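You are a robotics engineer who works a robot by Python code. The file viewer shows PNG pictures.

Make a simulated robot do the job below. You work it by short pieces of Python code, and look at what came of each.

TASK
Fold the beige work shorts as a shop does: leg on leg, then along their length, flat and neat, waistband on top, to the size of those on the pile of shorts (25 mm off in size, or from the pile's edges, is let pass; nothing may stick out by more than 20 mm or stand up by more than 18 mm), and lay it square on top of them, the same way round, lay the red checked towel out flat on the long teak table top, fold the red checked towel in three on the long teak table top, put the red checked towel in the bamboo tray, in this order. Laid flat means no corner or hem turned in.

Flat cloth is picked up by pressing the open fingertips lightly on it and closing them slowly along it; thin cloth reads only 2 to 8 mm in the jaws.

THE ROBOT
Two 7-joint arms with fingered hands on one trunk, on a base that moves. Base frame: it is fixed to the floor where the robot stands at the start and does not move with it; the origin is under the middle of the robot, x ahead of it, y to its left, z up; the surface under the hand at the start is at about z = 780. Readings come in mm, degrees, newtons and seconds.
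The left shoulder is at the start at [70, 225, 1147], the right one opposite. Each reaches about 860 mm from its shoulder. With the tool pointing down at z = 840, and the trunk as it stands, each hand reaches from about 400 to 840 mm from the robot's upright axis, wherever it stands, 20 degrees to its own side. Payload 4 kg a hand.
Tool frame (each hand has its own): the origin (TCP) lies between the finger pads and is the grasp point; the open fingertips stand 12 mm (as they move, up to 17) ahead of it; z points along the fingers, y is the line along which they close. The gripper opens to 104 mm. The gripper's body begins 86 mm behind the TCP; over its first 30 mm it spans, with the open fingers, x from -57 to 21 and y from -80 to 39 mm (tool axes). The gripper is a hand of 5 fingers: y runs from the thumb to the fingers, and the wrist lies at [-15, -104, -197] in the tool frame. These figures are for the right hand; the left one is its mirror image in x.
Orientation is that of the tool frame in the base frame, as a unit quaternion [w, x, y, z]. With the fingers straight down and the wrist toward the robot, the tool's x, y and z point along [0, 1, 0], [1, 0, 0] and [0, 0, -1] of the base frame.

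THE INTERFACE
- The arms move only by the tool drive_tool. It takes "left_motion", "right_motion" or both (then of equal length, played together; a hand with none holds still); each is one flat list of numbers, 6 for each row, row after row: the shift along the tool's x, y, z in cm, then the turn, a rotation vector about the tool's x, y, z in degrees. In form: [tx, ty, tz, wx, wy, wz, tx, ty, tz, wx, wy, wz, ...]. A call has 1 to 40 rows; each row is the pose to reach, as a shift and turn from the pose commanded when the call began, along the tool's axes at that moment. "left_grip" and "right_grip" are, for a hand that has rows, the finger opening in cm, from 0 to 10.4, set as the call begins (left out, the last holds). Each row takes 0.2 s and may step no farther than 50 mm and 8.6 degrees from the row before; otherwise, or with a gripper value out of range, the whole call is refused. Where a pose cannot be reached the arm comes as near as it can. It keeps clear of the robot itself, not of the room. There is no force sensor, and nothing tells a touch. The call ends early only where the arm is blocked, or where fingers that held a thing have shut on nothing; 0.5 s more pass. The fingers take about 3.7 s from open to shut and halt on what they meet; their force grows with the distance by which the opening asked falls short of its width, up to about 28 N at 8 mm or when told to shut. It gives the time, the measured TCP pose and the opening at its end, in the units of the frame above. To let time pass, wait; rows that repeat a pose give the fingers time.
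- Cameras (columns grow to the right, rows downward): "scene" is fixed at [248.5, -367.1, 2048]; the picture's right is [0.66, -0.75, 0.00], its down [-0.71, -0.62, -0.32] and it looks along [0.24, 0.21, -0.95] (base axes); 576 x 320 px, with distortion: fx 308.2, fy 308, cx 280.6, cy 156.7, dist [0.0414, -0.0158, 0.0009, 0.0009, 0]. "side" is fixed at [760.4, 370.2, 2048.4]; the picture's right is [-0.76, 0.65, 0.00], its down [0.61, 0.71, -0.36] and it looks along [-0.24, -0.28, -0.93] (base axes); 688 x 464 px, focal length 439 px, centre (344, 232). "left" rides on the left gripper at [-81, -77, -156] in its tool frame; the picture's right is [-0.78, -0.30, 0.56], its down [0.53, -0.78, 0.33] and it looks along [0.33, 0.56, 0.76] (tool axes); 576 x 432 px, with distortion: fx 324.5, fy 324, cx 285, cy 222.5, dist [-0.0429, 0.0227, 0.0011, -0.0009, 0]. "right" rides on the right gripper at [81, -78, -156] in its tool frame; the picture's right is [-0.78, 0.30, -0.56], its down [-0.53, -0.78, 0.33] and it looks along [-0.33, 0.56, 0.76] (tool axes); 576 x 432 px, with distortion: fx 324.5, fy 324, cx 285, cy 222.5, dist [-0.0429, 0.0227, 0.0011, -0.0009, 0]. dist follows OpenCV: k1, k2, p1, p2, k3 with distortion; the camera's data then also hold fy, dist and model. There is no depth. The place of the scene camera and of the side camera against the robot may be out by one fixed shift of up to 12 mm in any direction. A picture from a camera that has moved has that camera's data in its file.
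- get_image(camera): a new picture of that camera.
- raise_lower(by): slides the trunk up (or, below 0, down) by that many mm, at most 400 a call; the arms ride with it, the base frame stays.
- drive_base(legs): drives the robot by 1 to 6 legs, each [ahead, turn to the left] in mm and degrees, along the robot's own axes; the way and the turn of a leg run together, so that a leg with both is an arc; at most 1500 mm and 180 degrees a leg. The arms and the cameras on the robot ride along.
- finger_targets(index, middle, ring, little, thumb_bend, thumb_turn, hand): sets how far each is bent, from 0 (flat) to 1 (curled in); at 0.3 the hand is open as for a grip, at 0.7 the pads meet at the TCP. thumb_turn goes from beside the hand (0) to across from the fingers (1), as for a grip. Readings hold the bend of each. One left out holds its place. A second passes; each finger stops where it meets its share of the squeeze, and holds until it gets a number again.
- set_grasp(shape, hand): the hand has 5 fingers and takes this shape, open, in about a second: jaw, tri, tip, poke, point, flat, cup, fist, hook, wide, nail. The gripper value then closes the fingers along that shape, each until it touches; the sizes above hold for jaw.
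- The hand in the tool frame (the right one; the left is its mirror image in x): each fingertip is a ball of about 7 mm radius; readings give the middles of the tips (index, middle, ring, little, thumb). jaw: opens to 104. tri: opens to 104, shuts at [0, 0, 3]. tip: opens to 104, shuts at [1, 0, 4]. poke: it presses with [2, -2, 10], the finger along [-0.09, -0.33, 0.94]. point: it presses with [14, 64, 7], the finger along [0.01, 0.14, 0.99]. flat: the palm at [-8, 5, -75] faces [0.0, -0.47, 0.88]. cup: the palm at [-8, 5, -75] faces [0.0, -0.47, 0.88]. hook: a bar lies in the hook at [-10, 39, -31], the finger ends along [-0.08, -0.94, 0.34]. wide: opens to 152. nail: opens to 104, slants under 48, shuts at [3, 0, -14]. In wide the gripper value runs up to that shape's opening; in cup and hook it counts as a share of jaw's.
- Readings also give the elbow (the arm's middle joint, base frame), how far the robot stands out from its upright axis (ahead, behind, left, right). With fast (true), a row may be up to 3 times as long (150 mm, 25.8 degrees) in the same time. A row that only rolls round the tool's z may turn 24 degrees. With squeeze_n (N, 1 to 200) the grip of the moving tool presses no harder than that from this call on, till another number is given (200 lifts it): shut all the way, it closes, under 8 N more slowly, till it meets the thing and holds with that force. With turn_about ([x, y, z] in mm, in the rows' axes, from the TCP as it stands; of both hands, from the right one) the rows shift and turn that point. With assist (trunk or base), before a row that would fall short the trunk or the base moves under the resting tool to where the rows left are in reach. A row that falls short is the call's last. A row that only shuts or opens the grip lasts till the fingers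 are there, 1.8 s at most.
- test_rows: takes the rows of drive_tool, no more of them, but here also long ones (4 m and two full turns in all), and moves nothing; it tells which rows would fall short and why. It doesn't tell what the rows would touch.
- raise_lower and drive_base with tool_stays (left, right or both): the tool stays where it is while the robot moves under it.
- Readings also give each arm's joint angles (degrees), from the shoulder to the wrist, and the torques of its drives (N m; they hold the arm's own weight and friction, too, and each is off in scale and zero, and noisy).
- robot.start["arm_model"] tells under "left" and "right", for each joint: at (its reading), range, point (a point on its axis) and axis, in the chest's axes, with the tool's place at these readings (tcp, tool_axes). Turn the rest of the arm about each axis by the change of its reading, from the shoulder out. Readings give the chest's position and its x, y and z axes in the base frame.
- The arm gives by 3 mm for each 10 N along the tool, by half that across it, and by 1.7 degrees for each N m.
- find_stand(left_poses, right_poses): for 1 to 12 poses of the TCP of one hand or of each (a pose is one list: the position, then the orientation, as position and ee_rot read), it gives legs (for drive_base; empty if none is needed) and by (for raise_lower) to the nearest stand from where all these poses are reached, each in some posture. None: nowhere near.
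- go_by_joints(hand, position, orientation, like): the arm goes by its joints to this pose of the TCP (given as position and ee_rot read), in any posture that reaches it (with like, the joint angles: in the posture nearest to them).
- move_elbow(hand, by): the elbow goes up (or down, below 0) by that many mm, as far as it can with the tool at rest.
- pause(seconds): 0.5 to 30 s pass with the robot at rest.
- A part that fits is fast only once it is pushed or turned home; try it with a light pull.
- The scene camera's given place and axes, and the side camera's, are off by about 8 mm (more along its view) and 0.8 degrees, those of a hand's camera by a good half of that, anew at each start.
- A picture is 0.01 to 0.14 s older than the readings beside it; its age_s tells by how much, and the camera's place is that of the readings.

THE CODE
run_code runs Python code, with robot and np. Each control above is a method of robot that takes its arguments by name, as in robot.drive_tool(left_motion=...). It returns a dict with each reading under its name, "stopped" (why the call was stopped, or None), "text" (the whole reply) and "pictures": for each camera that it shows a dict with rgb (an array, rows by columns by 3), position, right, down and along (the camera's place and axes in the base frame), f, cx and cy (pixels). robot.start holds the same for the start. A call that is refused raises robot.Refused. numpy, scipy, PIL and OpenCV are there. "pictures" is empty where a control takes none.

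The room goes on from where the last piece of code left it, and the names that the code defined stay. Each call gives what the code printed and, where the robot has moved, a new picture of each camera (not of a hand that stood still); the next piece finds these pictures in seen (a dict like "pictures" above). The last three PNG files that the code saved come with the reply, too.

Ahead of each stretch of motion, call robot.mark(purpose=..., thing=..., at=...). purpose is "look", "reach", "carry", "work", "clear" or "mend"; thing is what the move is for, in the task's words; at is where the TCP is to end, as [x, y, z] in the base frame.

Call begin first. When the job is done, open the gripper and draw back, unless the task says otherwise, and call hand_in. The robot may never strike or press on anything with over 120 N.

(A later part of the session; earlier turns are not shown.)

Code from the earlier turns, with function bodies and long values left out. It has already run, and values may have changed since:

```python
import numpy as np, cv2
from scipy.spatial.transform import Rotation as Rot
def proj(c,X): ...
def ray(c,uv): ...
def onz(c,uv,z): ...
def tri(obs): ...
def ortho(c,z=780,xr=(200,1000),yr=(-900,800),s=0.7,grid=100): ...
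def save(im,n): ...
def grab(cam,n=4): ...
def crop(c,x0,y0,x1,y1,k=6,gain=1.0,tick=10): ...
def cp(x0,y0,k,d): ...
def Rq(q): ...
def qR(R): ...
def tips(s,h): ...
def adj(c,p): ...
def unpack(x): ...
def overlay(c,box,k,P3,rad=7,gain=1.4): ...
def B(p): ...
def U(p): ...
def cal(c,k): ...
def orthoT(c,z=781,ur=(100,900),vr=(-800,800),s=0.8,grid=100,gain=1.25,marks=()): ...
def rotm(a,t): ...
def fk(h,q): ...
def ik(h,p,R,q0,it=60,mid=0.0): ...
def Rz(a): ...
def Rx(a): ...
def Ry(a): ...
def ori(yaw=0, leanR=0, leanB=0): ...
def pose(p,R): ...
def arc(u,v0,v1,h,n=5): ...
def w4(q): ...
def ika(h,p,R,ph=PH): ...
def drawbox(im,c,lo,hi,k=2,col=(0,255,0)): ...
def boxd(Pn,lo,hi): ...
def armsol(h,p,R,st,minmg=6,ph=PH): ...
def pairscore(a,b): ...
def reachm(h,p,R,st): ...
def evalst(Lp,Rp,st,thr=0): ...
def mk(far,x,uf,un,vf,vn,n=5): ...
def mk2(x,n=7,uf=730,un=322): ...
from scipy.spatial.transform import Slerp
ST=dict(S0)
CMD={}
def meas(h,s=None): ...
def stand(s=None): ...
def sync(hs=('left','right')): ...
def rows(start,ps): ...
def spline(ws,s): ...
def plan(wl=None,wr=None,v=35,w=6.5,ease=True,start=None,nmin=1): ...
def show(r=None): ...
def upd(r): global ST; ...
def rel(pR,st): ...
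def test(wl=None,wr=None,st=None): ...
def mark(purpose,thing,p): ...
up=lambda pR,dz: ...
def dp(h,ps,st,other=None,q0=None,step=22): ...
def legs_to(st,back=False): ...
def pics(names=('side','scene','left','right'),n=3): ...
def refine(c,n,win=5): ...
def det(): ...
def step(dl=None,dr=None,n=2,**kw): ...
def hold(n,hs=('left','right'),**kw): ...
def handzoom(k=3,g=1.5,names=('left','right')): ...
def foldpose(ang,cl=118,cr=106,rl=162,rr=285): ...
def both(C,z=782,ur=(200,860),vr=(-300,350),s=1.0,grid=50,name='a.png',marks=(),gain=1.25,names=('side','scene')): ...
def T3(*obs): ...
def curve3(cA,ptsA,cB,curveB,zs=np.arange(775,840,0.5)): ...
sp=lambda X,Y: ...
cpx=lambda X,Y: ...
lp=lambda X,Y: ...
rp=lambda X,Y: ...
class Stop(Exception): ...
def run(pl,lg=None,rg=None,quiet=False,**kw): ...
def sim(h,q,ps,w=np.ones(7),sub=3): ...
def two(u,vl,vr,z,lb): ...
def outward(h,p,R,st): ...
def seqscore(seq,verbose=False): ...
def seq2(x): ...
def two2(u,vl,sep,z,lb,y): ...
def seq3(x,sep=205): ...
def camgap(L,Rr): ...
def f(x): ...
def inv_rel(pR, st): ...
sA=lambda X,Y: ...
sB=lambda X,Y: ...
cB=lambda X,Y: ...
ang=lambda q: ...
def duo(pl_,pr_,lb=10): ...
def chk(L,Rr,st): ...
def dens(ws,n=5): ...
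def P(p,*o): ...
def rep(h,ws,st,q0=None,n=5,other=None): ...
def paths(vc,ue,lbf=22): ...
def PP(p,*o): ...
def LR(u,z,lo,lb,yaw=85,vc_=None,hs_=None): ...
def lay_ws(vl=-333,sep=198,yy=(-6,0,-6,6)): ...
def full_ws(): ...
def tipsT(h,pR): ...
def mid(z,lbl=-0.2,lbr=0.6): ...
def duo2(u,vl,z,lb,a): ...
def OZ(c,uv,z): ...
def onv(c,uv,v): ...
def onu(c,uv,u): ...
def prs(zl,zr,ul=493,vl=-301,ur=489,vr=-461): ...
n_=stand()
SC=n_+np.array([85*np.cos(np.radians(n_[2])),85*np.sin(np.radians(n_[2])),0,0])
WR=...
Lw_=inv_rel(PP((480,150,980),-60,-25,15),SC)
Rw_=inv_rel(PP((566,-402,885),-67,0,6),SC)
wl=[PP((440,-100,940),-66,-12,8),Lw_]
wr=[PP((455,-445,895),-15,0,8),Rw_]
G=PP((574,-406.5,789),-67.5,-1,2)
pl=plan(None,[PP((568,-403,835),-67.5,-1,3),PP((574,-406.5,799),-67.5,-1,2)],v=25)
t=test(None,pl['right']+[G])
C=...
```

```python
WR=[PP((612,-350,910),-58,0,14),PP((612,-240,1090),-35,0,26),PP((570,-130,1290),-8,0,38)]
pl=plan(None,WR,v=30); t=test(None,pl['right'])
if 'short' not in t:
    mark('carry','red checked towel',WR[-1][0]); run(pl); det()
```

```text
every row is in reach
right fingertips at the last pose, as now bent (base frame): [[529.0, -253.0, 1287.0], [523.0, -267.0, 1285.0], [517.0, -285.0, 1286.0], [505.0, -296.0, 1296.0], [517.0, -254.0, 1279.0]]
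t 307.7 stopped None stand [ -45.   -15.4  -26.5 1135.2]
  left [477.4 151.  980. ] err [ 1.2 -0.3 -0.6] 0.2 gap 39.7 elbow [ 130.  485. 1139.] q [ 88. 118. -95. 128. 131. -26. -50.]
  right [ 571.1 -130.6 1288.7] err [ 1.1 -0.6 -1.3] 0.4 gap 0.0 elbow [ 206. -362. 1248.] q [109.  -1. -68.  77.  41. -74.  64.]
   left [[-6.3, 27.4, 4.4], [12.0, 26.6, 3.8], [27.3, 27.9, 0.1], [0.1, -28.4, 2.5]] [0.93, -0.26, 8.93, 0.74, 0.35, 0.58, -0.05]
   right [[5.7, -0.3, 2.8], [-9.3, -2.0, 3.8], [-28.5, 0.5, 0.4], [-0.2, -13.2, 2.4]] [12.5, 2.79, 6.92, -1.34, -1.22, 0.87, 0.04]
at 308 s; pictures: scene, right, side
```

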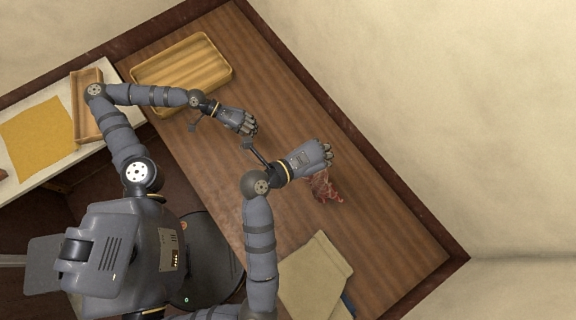

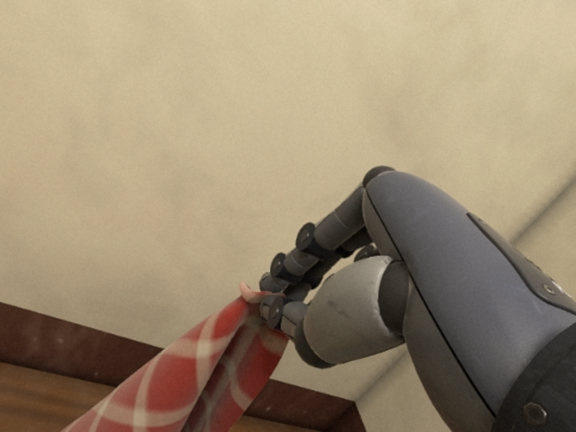

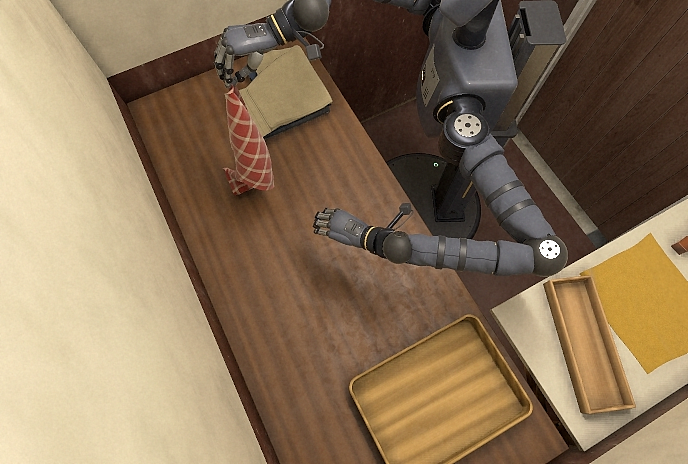

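```python
C=pics(n=4)
save(np.hstack([crop(C['side'],205,75,295,205,8,1.4),crop(C['scene'],285,130,375,260,8,1.4)]),'a.png')
save(cv2.resize(np.clip(C['left']['rgb']*1.5,0,255).astype(np.uint8),None,fx=2,fy=2,interpolation=cv2.INTER_CUBIC),'h.png')
```

```text
at 309 s; pictures: a.png, h.png
```

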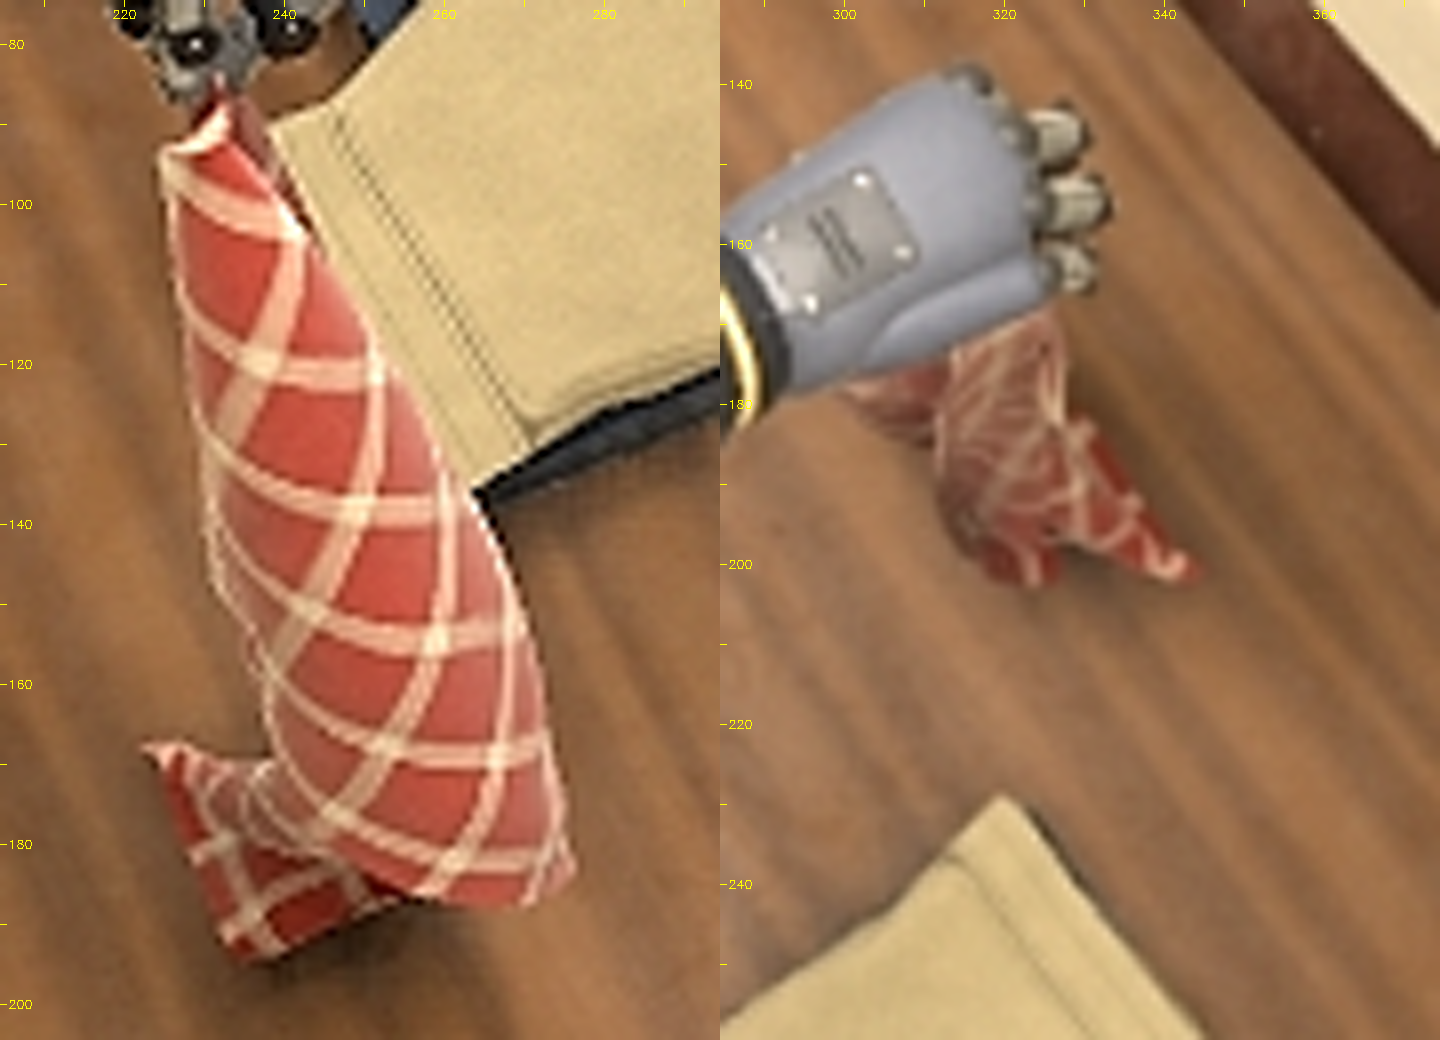

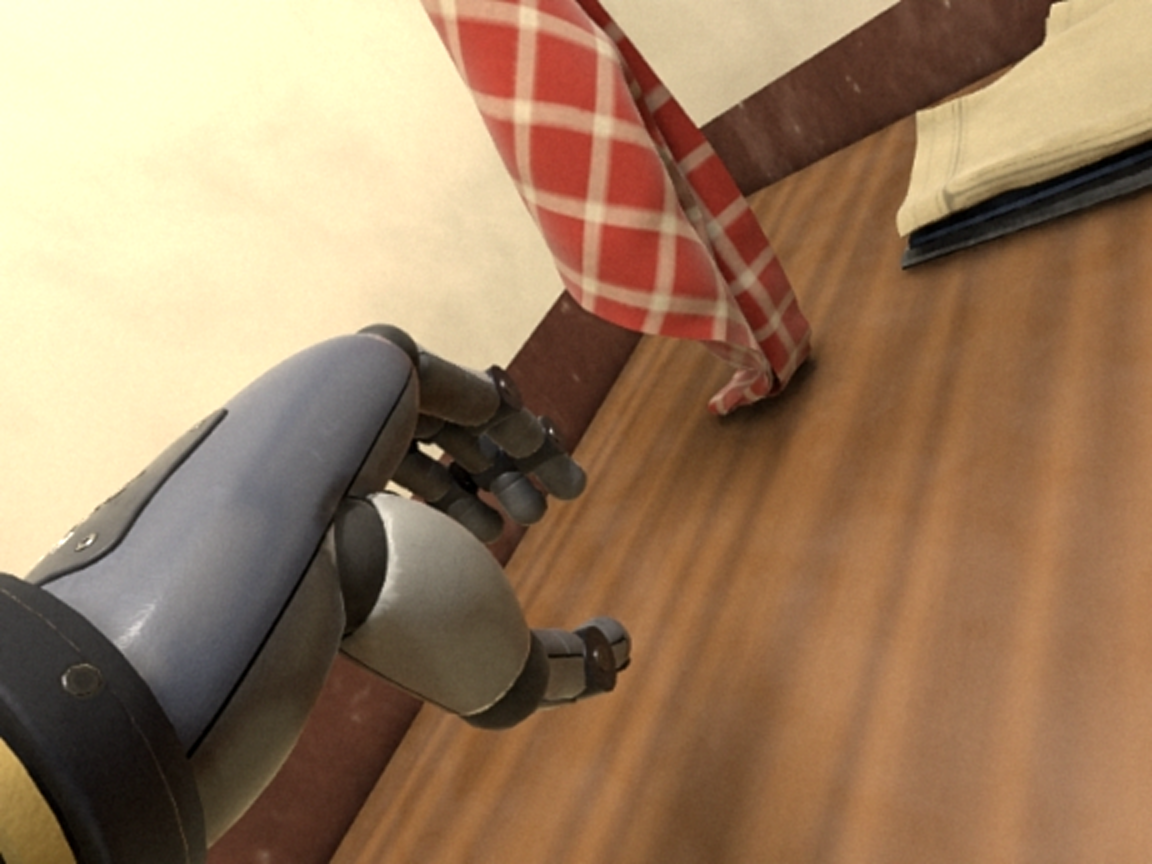

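```python
T3((C['left'],(325,167)),(C['side'],(258,186))); T3((C['left'],(357,205)),(C['scene'],(344,201))); T3((C['left'],(292,152)),(C['side'],(245,180)))
WR=[PP((545,-100,1325),35,14,22),PP((520,-70,1345),85,28,8)]
pl=plan(None,WR,v=30); t=test(None,pl['right']); chk(CMD['left'],WR[-1],stand())
if 'short' not in t:
    mark('carry','red checked towel',WR[-1][0]); run(pl); det()
    C=pics(n=3)
    save(np.hstack([crop(C['side'],225,75,335,235,6,1.4),crop(C['scene'],250,100,360,260,6,1.4),crop(C['left'],200,0,440,240,4,1.5)]),'a.png')
```

```text
[598.8 -73.1 921.7] [1.0, 1.0]
[ 704.3 -238.8  727.2] [27.4, 27.4]
[628.  -79.7 961.3] [4.7, 4.7]
right hand would fall short: row 14, 15, 16 (row 14: the arm is stretched; short by 5.0 mm and 7.0 degrees; the last pose is in reach with the trunk moved by 100.0 mm; with assist the robot looks for a place from which the rows are in reach)
right fingertips at the last pose, as now bent (base frame): [[486.0, -186.0, 1341.0], [500.0, -192.0, 1342.0], [517.0, -198.0, 1346.0], [527.0, -208.0, 1359.0], [488.0, -199.0, 1337.0]]
  left [476. 151. 981.] reach 76 None
  right [ 520.  -70. 1345.] reach -38 None
at 309 s; pictures: scene, side
```

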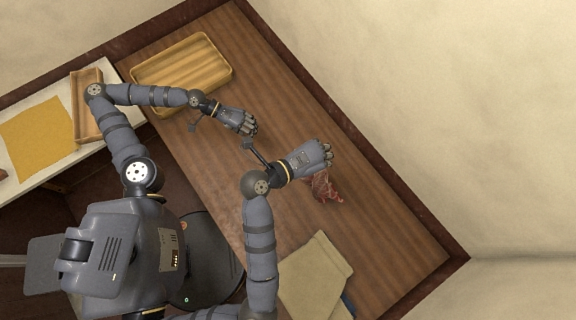

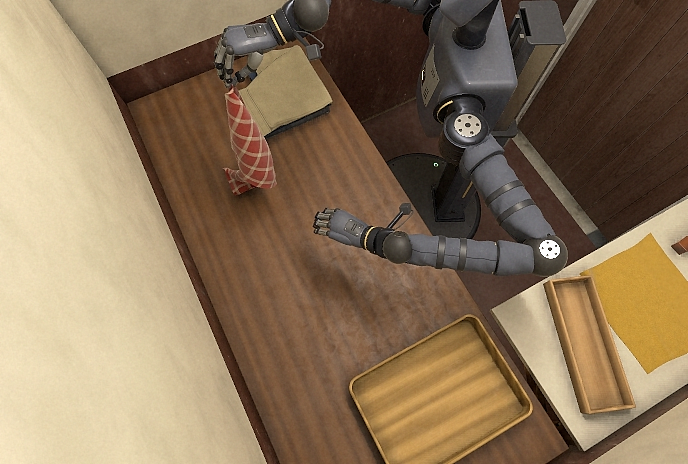

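```python
WR=[PP((510,-110,1320),35,14,24),PP((440,-80,1345),85,32,10)]
pl=plan(None,WR,v=30); t=test(None,pl['right']); chk(None,WR[-1],stand())
if 'short' not in t:
    mark('carry','red checked towel',WR[-1][0]); run(pl); det()
    C=pics(n=3)
    save(np.hstack([crop(C['side'],235,55,355,215,6,1.4),crop(C['scene'],220,110,340,270,6,1.4),crop(C['left'],260,0,500,240,4,1.5)]),'a.png')
```

```text
every row is in reach
right fingertips at the last pose, as now bent (base frame): [[406.0, -177.0, 1341.0], [419.0, -183.0, 1342.0], [437.0, -190.0, 1347.0], [446.0, -201.0, 1359.0], [408.0, -189.0, 1336.0]]
  right [ 440.  -80. 1345.] reach 43 ('q', array([101.,  -9., -26.,  54., 102., -88., -35.]), 'clr', 36, 'wall', 223, 'el', array([ 228., -332., 1212.]))
t 312.1 stopped None stand [ -45.   -15.2  -26.5 1135.5]
  left [477.2 151.1 979.9] err [ 1.1 -0.2 -0.7] 0.2 gap 39.7 elbow [ 130.  485. 1139.] q [ 88. 118. -95. 128. 131. -26. -50.]
  right [ 441.3  -80.2 1344.5] err [ 1.3 -0.2 -0.5] 0.3 gap 0.0 elbow [ 209. -365. 1237.] q [106.  -2. -44.  53. 121. -79. -39.]
   left [[-6.3, 27.4, 4.4], [12.0, 26.6, 3.8], [27.3, 27.9, 0.1], [0.1, -28.4, 2.5]] [1.16, -0.5, 9.27, 0.94, 0.31, 0.54, 0.07]
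   right [[6.8, 0.1, 3.0], [-9.3, -2.0, 3.8], [-28.5, 0.5, 0.4], [-1.2, -13.3, 1.8]] [13.84, 2.11, 5.06, 1.77, 0.82, 1.02, 0.03]
at 315 s; pictures: scene, right, side
```

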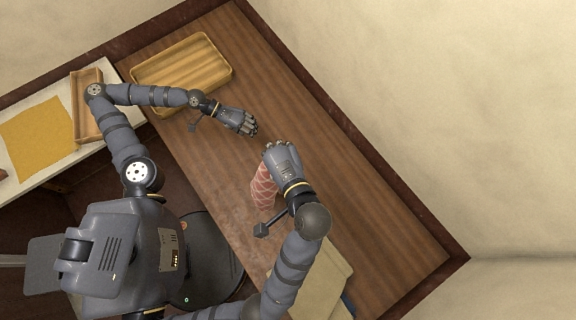

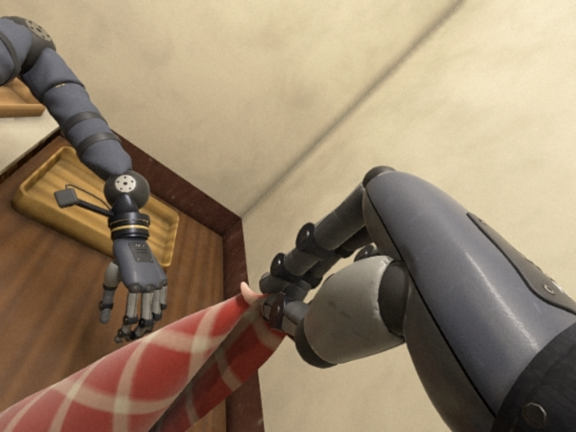

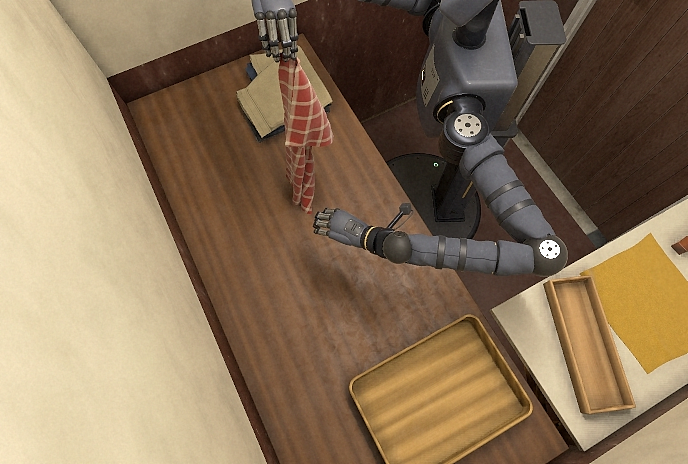

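```python
C=pics(n=4)
save(np.hstack([crop(C['side'],260,55,350,215,6,1.4),crop(C['scene'],225,110,315,270,6,1.4),crop(C['left'],260,0,500,240,4,1.5)]),'c.png')
```

```text
at 315 s; pictures: none, as the robot has not moved
```

View /workdir/runs/start0/c.png

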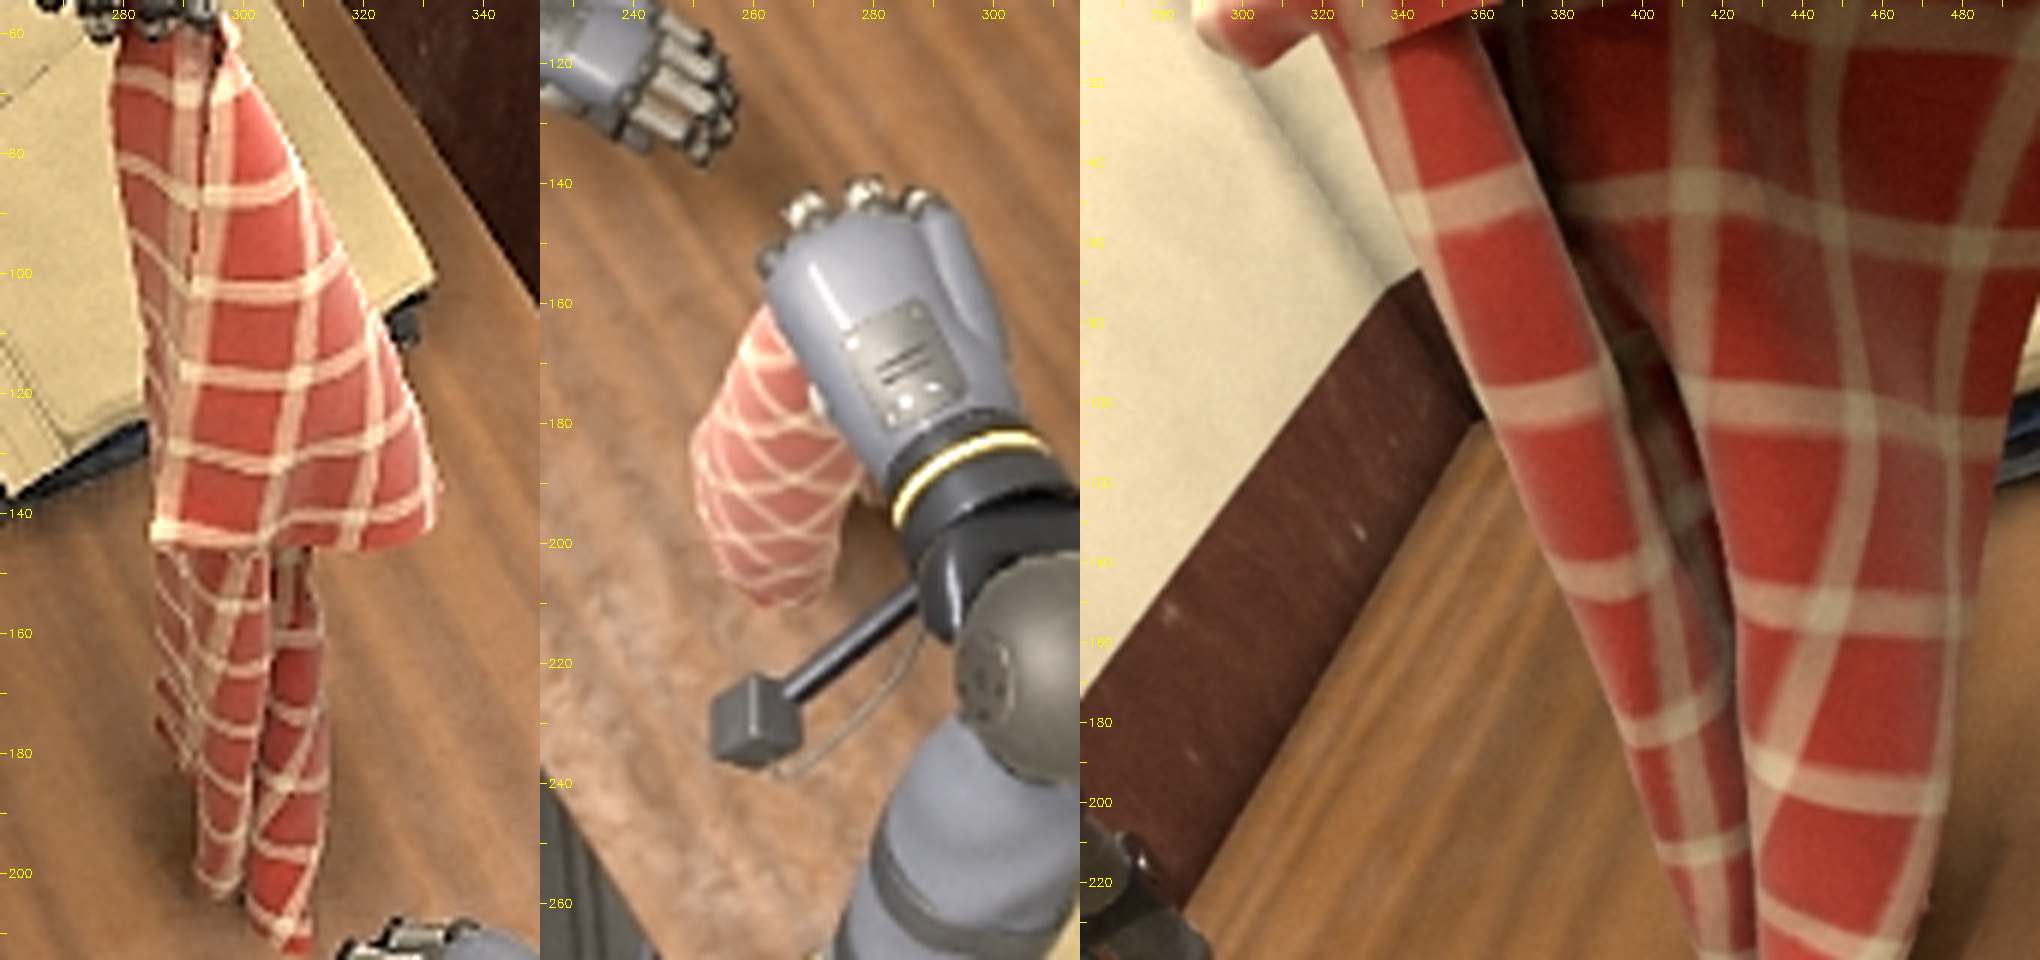

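```python
save(np.hstack([crop(C['left'],270,0,576,260,4,1.6),crop(C['side'],270,100,345,230,8,1.4)]),'h.png')
T3((C['left'],(289,4)),(C['side'],(285,145)))
T3((C['left'],(306,16)),(C['side'],(286,145)))
T3((C['left'],(332,10)),(C['side'],(304,146)))
T3((C['scene'],(250,184)),(C['side'],(333,138)))
for uv in [(285,145),(304,146),(320,146),(332,142)]:
    print(uv,[OZ(C['side'],uv,z).round(0).tolist() for z in (1080,1060,1040,1020)])
```

```text
[ 500.3  -53.8 1091. ] [0.7, 0.7]
[ 496.5  -61.5 1075.3] [0.4, 0.4]
[ 458.9  -39.4 1068.2] [3.9, 3.9]
[ 375.5  -37.5 1053.1] [1.1, 1.1]
(285, 145) [[499.0, -60.0, 1080.0], [496.0, -72.0, 1060.0], [493.0, -85.0, 1040.0], [490.0, -97.0, 1020.0]]
(304, 146) [[458.0, -35.0, 1080.0], [454.0, -47.0, 1060.0], [450.0, -59.0, 1040.0], [446.0, -71.0, 1020.0]]
(320, 146) [[422.0, -16.0, 1080.0], [417.0, -28.0, 1060.0], [412.0, -39.0, 1040.0], [408.0, -50.0, 1020.0]]
(332, 142) [[390.0, -12.0, 1080.0], [384.0, -24.0, 1060.0], [379.0, -35.0, 1040.0], [373.0, -46.0, 1020.0]]
at 315 s; pictures: h.png
```

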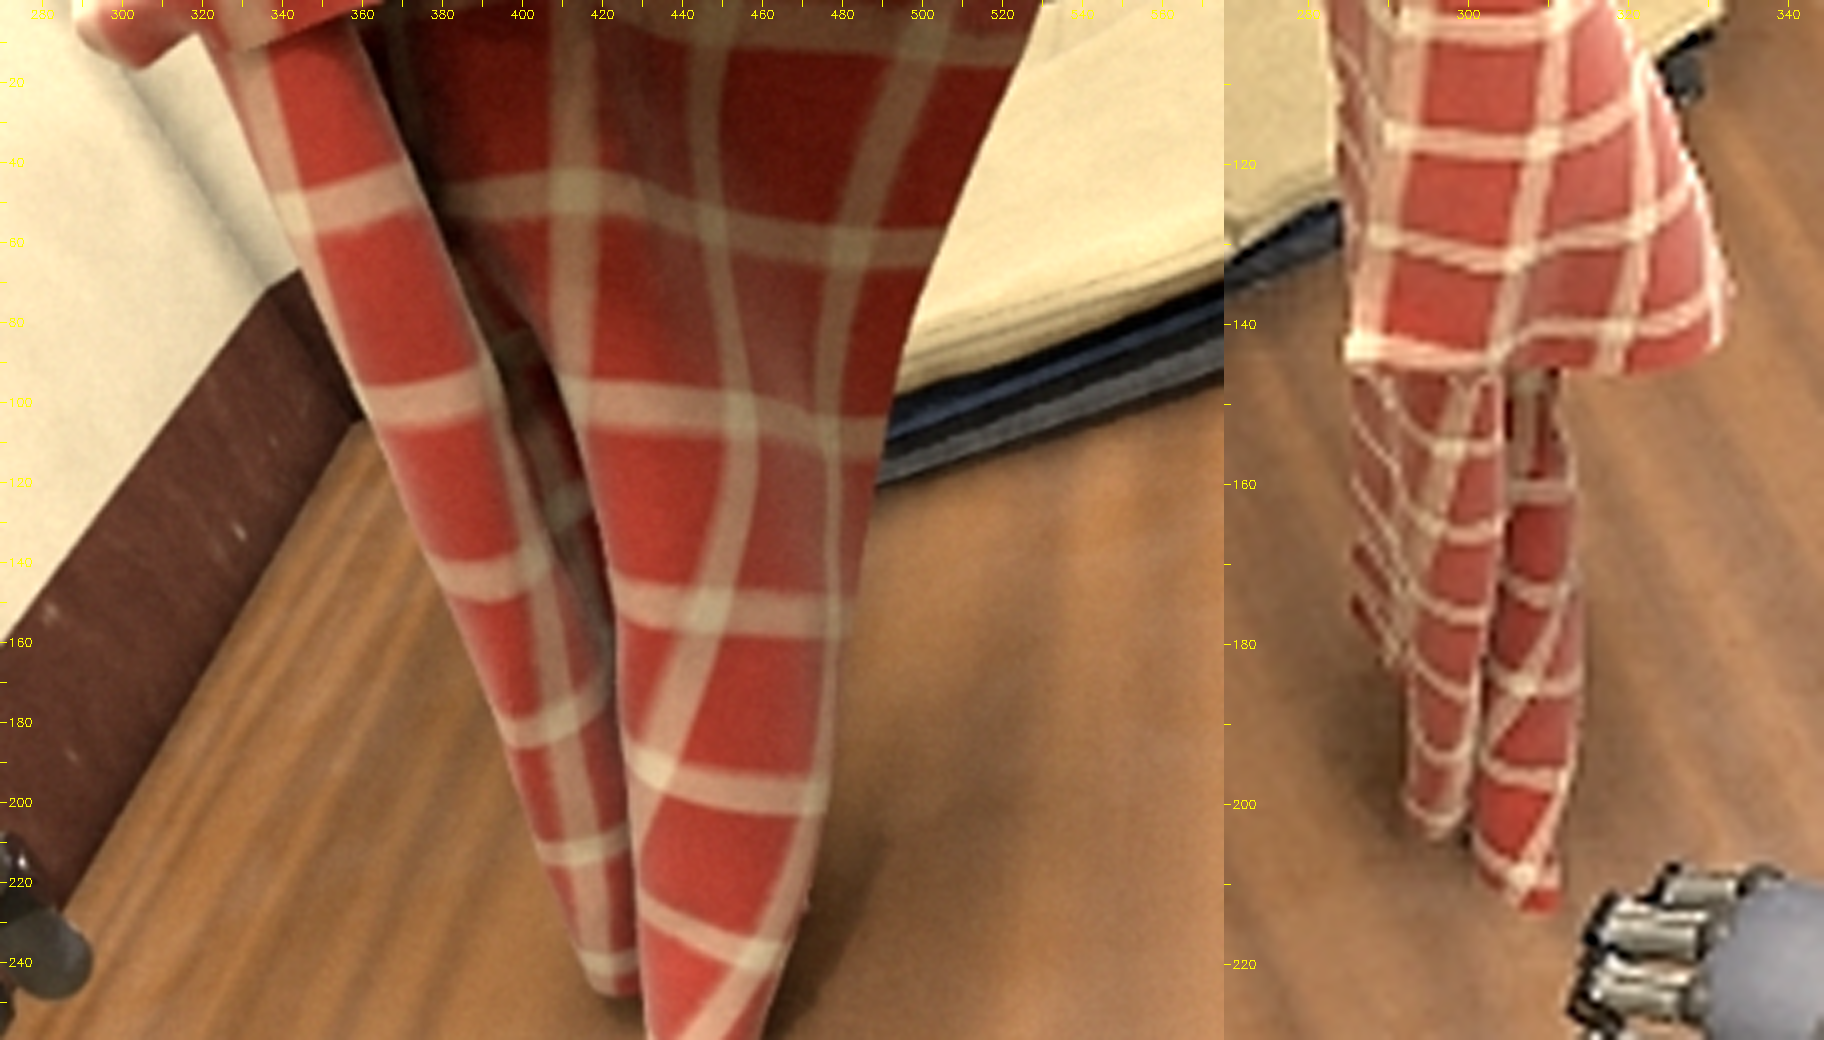

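```python
pR0=np.array([441,-80,1344.]); RR0=CMD['right'][1]
def leftgrasp(Bp,az,e,back=0):
    t_=np.array([np.cos(np.radians(az)),np.sin(np.radians(az)),0]); n_=np.array([-t_[1],t_[0],0])
    z=-np.sin(np.radians(e))*t_+np.array([0,0,-np.cos(np.radians(e))]); y=-n_; R=np.stack([np.cross(y,z),y,z],1)
    return (Bp-20*t_+np.array([0,0,18])+8*n_-back*t_*-1,R)
st=stand(); qL=np.array(ST['left_joint angles']); qR=np.array(ST['right_joint angles'])
for dpsi,pr_ in ((0,(441,-80,1344)),(25,(410,-80,1344)),(50,(390,-90,1344)),(75,(370,-100,1344))):
    pr_=np.array(pr_,float); Rr_=Rz(dpsi)@RR0
    s,r=dp('right',dens([CMD['right'],(pr_,Rr_)],6),st,q0=qR)
    Bp=pr_+Rz(dpsi)@(np.array([499,-56,1087])-pR0); o=[]
    for e in (30,45,60,75):
        g=leftgrasp(Bp,-20+dpsi,e); pre_=leftgrasp(Bp,-20+dpsi,e,70)
        ps=dens([CMD['left'],pre_,g],8)
        s2_l,rl=dp('left',ps,st,q0=qL,other=[r[-1][1]]*len(ps) if s>-99 else None)
        o.append((e,round(s2_l),rl[-1][0].round(0).tolist() if s2_l>-99 else None))
    print(dpsi,round(s),round(reachm('right',pr_,Rr_,st)),r[-1][0].round(0) if s>-99 else r,Bp.round(0)); print('    ',o)
```

```text
0 48 43 [115.   4. -69.  54. 147. -70. -48.] [ 499.  -56. 1087.]
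     [(30, 28, [107.0, 46.0, -94.0, 72.0, 146.0, -98.0, -38.0]), (45, -99, None), (60, -99, None), (75, -99, None)]
25 21 -2 [ 117.  -11.  -61.   24.  153. -102.  -65.] [ 452.  -34. 1087.]
     [(30, 48, [92.0, 63.0, -69.0, 100.0, 131.0, -82.0, -5.0]), (45, 48, [83.0, 60.0, -62.0, 93.0, 138.0, -87.0, -2.0]), (60, 47, [68.0, 55.0, -47.0, 88.0, 141.0, -93.0, 5.0]), (75, 35, [58.0, 50.0, -37.0, 84.0, 145.0, -96.0, 13.0])]
50 -99 -49 [4, 5, 6] [ 409.  -30. 1087.]
     [(30, 47, [82.0, 73.0, -54.0, 122.0, 116.0, -70.0, 29.0]), (45, 48, [58.0, 71.0, -33.0, 118.0, 122.0, -70.0, 28.0]), (60, 48, [38.0, 63.0, -14.0, 115.0, 126.0, -72.0, 30.0]), (75, 48, [27.0, 53.0, -3.0, 113.0, 128.0, -74.0, 34.0])]
75 -99 -79 [3, 4, 5, 6] [ 362.  -38. 1087.]
     [(30, -99, None), (45, -99, None), (60, -99, None), (75, 9, [145.0, 99.0, -139.0, 141.0, 126.0, -26.0, 44.0])]
at 315 s; pictures: none, as the robot has not moved
```

```python
dpsi=30; pr_=np.array([392,-85,1312.]); Rr_=Rz(dpsi)@RR0
Bp=pr_+Rz(dpsi)@(np.array([499,-56,1087])-pR0); print(Bp)
g=leftgrasp(Bp,10,58); way=(g[0]+np.array([85,45,15]),g[1])
print(reachm('right',pr_,Rr_,st),reachm('left',*way,st),g[0],way[0])
pl=plan([((CMD['left'][0]+way[0])/2+np.array([25,25,0]),Slerp([0,1],Rot.from_matrix([CMD['left'][1],way[1]]))(0.5).as_matrix()),way],[(pr_,Rr_)])
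t=test(pl['left']+[g],pl['right']+[pl['right'][-1]])
if 'short' not in t:
    mark('reach','red checked towel',way[0]); run(pl,lg=38); det()
```

```text
[ 430.2  -35.2 1055. ]
14.793107690330316 99.29219171952423 [ 409.1  -30.8 1073. ] [ 494.1   14.2 1088. ]
every row is in reach
left fingertips at the last pose, as now bent (base frame): [[384.0, -151.0, 1075.0], [393.0, -151.0, 1061.0], [405.0, -153.0, 1049.0], [423.0, -155.0, 1043.0], [391.0, -96.0, 1071.0]]
right fingertips at the last pose, as now bent (base frame): [[356.0, -174.0, 1308.0], [372.0, -172.0, 1309.0], [391.0, -170.0, 1314.0], [404.0, -174.0, 1327.0], [366.0, -183.0, 1303.0]]
t 318.1 stopped None stand [ -45.4  -15.4  -26.5 1135.3]
  left [ 495.    13.9 1087.4] err [ 0.8 -0.2 -0.6] 0.3 gap 38.6 elbow [ 400.  327. 1133.] q [ 88.  61. -79.  75. 152. -93. -12.]
  right [ 393.1  -85.7 1311.9] err [ 1.1 -0.7 -0.1] 0.1 gap 0.0 elbow [ 210. -339. 1259.] q [111.  -6. -62.  38. 155. -99. -65.]
   left [[-5.6, 25.4, 3.6], [10.5, 25.4, 4.1], [27.1, 26.4, 0.6], [-0.2, -28.4, 2.5]] [13.31, 0.22, 9.36, 1.21, 0.94, 0.21, -0.12]
   right [[7.3, -1.8, 3.9], [-8.7, -1.0, 4.4], [-28.5, 0.5, 0.4], [-1.2, -12.4, 1.8]] [13.03, 4.07, 5.1, 1.07, 1.15, 0.78, 0.09]
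at 318 s; pictures: scene, right, left, side
```

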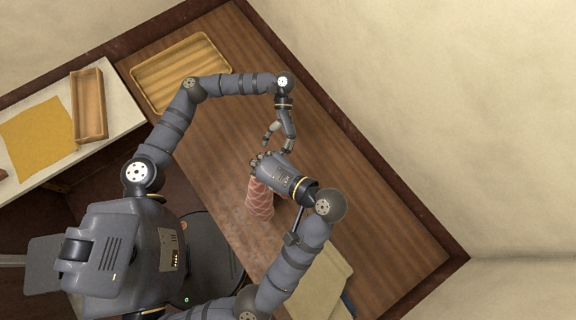

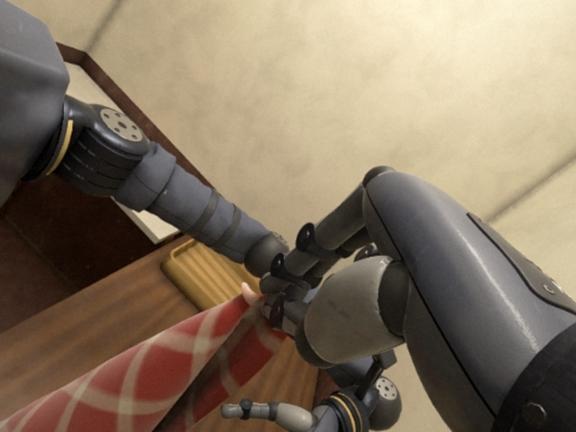

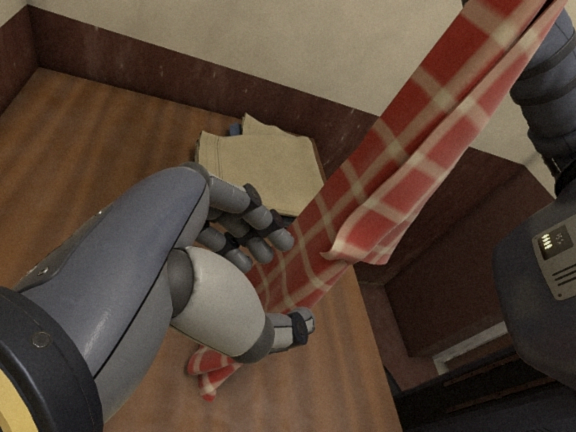

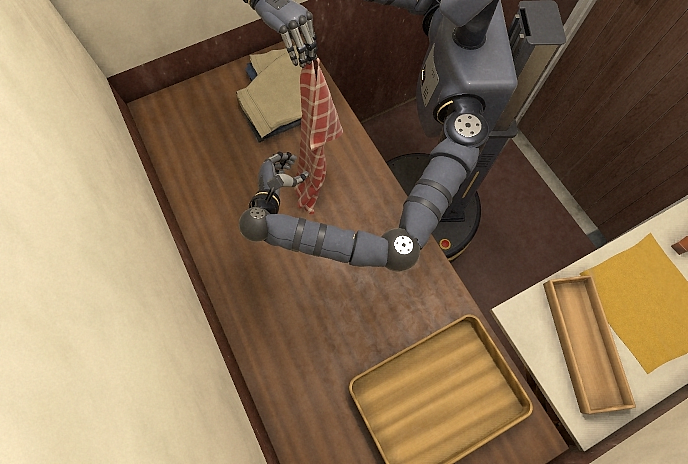

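```python
C=pics(n=4)
save(np.hstack([crop(C['left'],280,80,500,300,4,1.6),crop(C['side'],280,70,360,180,8,1.4)]),'h.png')
```

```text
at 319 s; pictures: h.png
```

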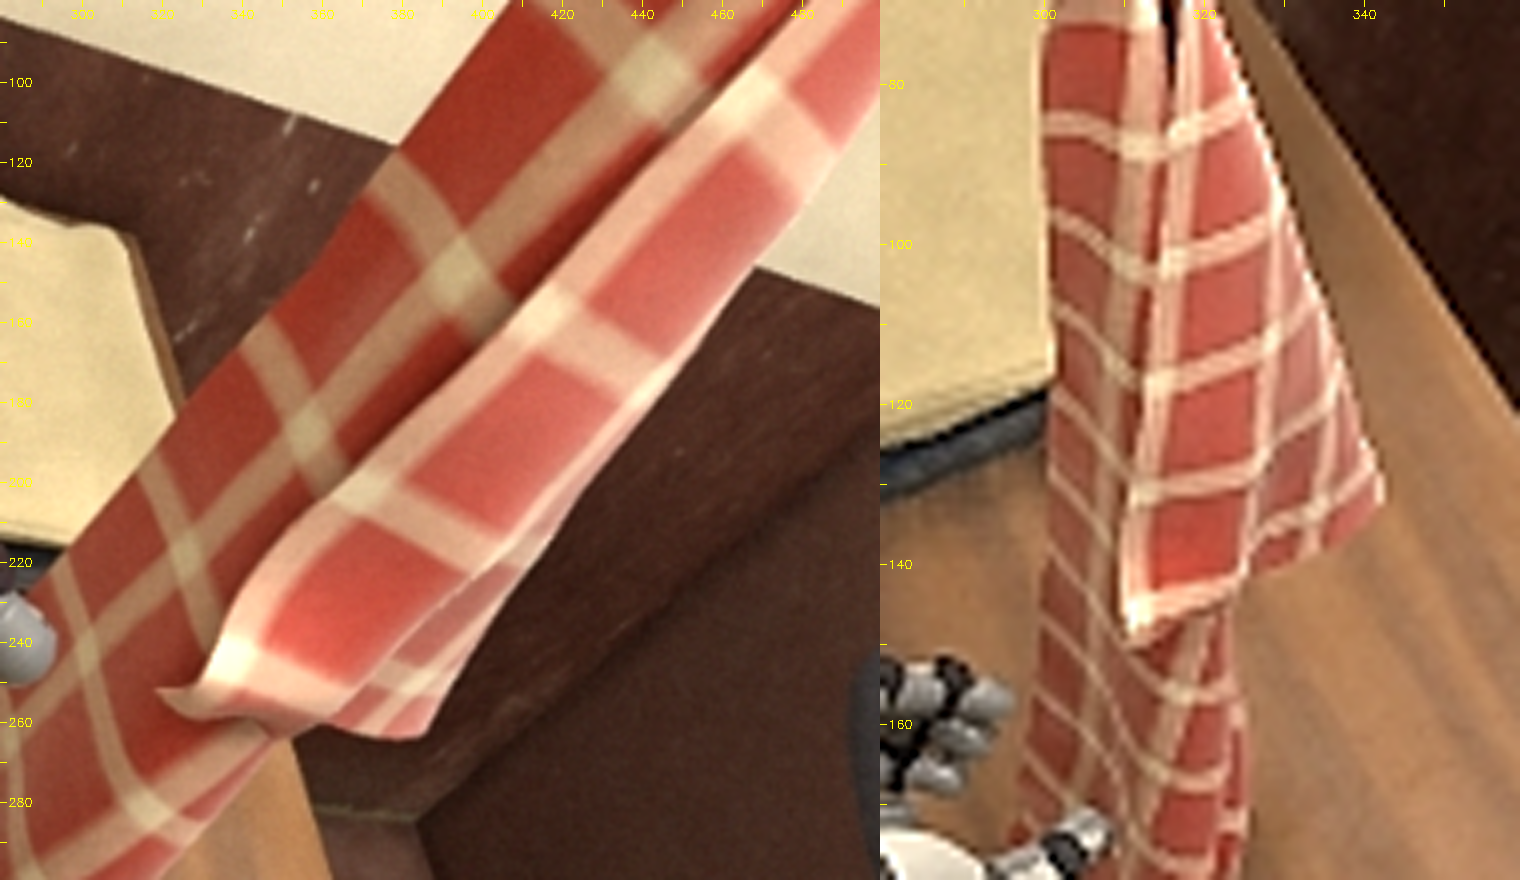

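```python
print('edge');e1=T3((C['left'],(337,243)),(C['side'],(311.7,146))); e2_=T3((C['left'],(371,203)),(C['side'],(312.3,131.3))); e3=T3((C['left'],(416,157)),(C['side'],(314,117.3))); T3((C['left'],(468,103)),(C['side'],(315.6,102.5)))
print('second stripe'); f1=T3((C['left'],(362,256)),(C['side'],(324.5,142))); f2=T3((C['left'],(404,218)),(C['side'],(326.5,129)))
print('third'); T3((C['left'],(381,252)),(C['side'],(334,133)))
print('body'); T3((C['left'],(357,187)),(C['side'],(308,126))); T3((C['left'],(326,218)),(C['side'],(307,136))); T3((C['left'],(394,146)),(C['side'],(309.5,115))); T3((C['left'],(301,246)),(C['side'],(306,145)))
print('tip'); T3((C['left'],(319,252)),(C['side'],(308,143)))
```

```text
edge
[ 439.4  -30.  1073.8] [0.5, 0.5]
[ 426.4  -44.9 1109.3] [1.0, 1.0]
[ 415.3  -51.5 1152. ] [1.2, 1.2]
[ 404.6  -58.4 1193.8] [1.5, 1.5]
second stripe
[ 399.4  -37.8 1051.8] [0.2, 0.2]
[ 390.9  -40.3 1102.7] [0.8, 0.8]
third
[ 360.2  -58.3 1036.9] [0.7, 0.7]
body
[ 427.3  -68.  1102.8] [1.0, 1.0]
[ 433.5  -68.8 1061. ] [0.8, 0.8]
[ 420.8  -68.3 1145.1] [0.1, 0.1]
[ 438.3  -70.4 1017.1] [2.0, 2.0]
tip
[ 434.8  -54.3 1039.9] [7.0, 7.0]
at 319 s; pictures: none, as the robot has not moved
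```

```python
Rg_=leftgrasp(np.zeros(3),6,58)[1]
gp=np.array([413,-28,1083.])
wl=[(np.array([478,-21,1090.]),Rg_),(np.array([445,-26,1086.]),Rg_),(gp,Rg_)]
pl=plan(wl,v=16); t=test(pl['left']); print(tipsT('left',wl[-1]).round(0))
if 'short' not in t:
    mark('reach','red checked towel',gp); run(pl); C=handzoom(names=('left',))
```

```text
every row is in reach
left fingertips at the last pose, as now bent (base frame): [[387.0, -147.0, 1085.0], [396.0, -148.0, 1071.0], [407.0, -151.0, 1059.0], [425.0, -154.0, 1053.0], [397.0, -95.0, 1081.0]]
[[ 410.  -54. 1086.]
 [ 418.  -53. 1072.]
 [ 430.  -53. 1060.]
 [ 448.  -52. 1053.]
 [ 408.    0. 1082.]]
t 320.6 stopped None stand [ -45.1  -15.5  -26.5 1134.8]
  left [ 414.7  -28.6 1082.2] err [ 1.7 -0.6 -0.8] 0.3 gap 38.6 elbow [ 393.  338. 1130.] q [ 87.  64. -79.  94. 152. -81.  -7.]
  right [ 393.2  -85.5 1311.9] err [ 1.2 -0.5 -0.1] 0.2 gap 0.0 elbow [ 210. -339. 1259.] q [111.  -6. -62.  38. 155. -99. -65.]
at 322 s; pictures: scene, left, side, h.png
```

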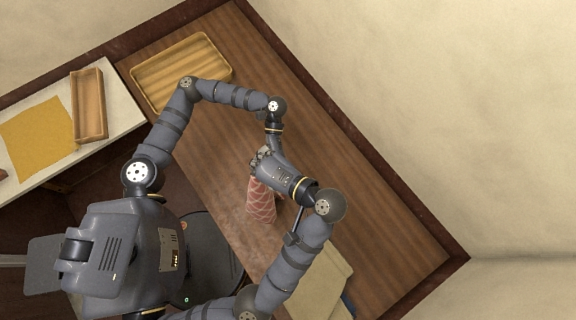

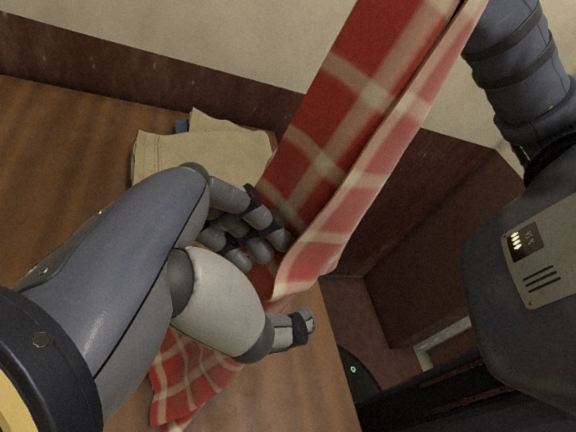

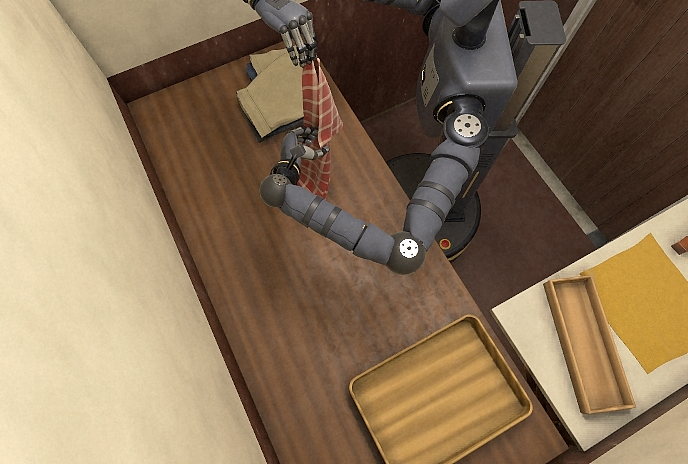

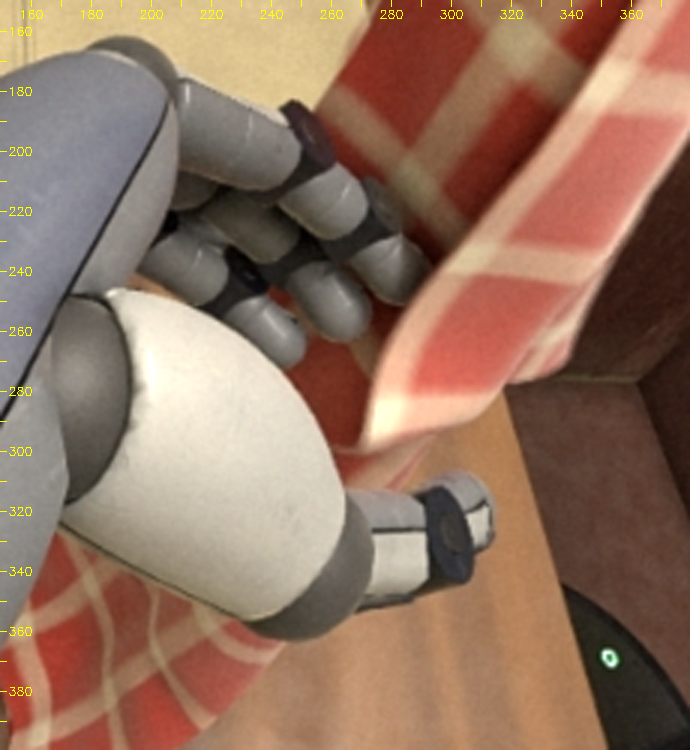

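```python
print(proj(C['left'],B(np.array([e1,e2_,meas('left')[0]]))).round(0))
run(plan([(gp+np.array([-6,1,-2]),Rg_)],v=8),quiet=True)
hold(1,('left',),lg=0); det()
run(plan([(gp+np.array([10,45,10]),Rg_)],v=16)); det(); C=handzoom(names=('left',))
```

```text
[[240. 284.]
 [277. 228.]
 [284. 279.]]
t 325.6 stopped None stand [ -45.2  -15.4  -26.5 1134.8]
  left [ 408.5  -27.7 1080.3] err [ 1.5 -0.7 -0.7] 0.3 gap 0.0 elbow [ 390.  342. 1129.] q [ 87.  64. -79.  96. 152. -80.  -7.]
  right [ 393.2  -85.5 1311.9] err [ 1.2 -0.5 -0.1] 0.2 gap 0.0 elbow [ 210. -339. 1259.] q [111.  -6. -62.  38. 155. -99. -65.]
   left [[-6.6, 3.7, 5.6], [10.8, -4.0, 2.0], [27.4, -0.6, 0.2], [-0.4, -5.4, 2.3]] [12.09, -0.11, 9.71, 0.63, 0.96, 0.2, -0.04]
   right [[7.3, -1.8, 3.9], [-8.7, -1.0, 4.4], [-28.5, 0.5, 0.4], [-1.2, -12.4, 1.8]] [13.62, 3.73, 4.71, 0.69, 1.11, 0.74, 0.0]
t 327.8 stopped None stand [ -45.2  -15.4  -26.5 1134.7]
  left [ 424.2   16.6 1092.3] err [ 1.2 -0.4 -0.7] 0.3 gap 0.0 elbow [ 376.  359. 1131.] q [ 87.  68. -77.  92. 153. -88.  -8.]
  right [ 393.3  -85.3 1311.5] err [ 1.3 -0.3 -0.5] 0.1 gap 0.0 elbow [ 210. -339. 1259.] q [111.  -6. -62.  38. 155. -99. -65.]
   left [[-6.8, 3.7, 4.6], [10.8, -4.0, 2.0], [27.4, -0.6, 0.2], [-0.6, -3.7, 2.3]] [10.93, 0.13, 9.09, 0.66, 0.79, 0.05, -0.1]
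   right [[7.0, -0.7, 3.5], [-8.7, -1.0, 4.4], [-28.5, 0.5, 0.4], [-1.2, -12.4, 1.8]] [14.37, 4.63, 5.25, 0.42, 1.33, 0.63, 0.06]
at 328 s; pictures: scene, left, side, h.png
```

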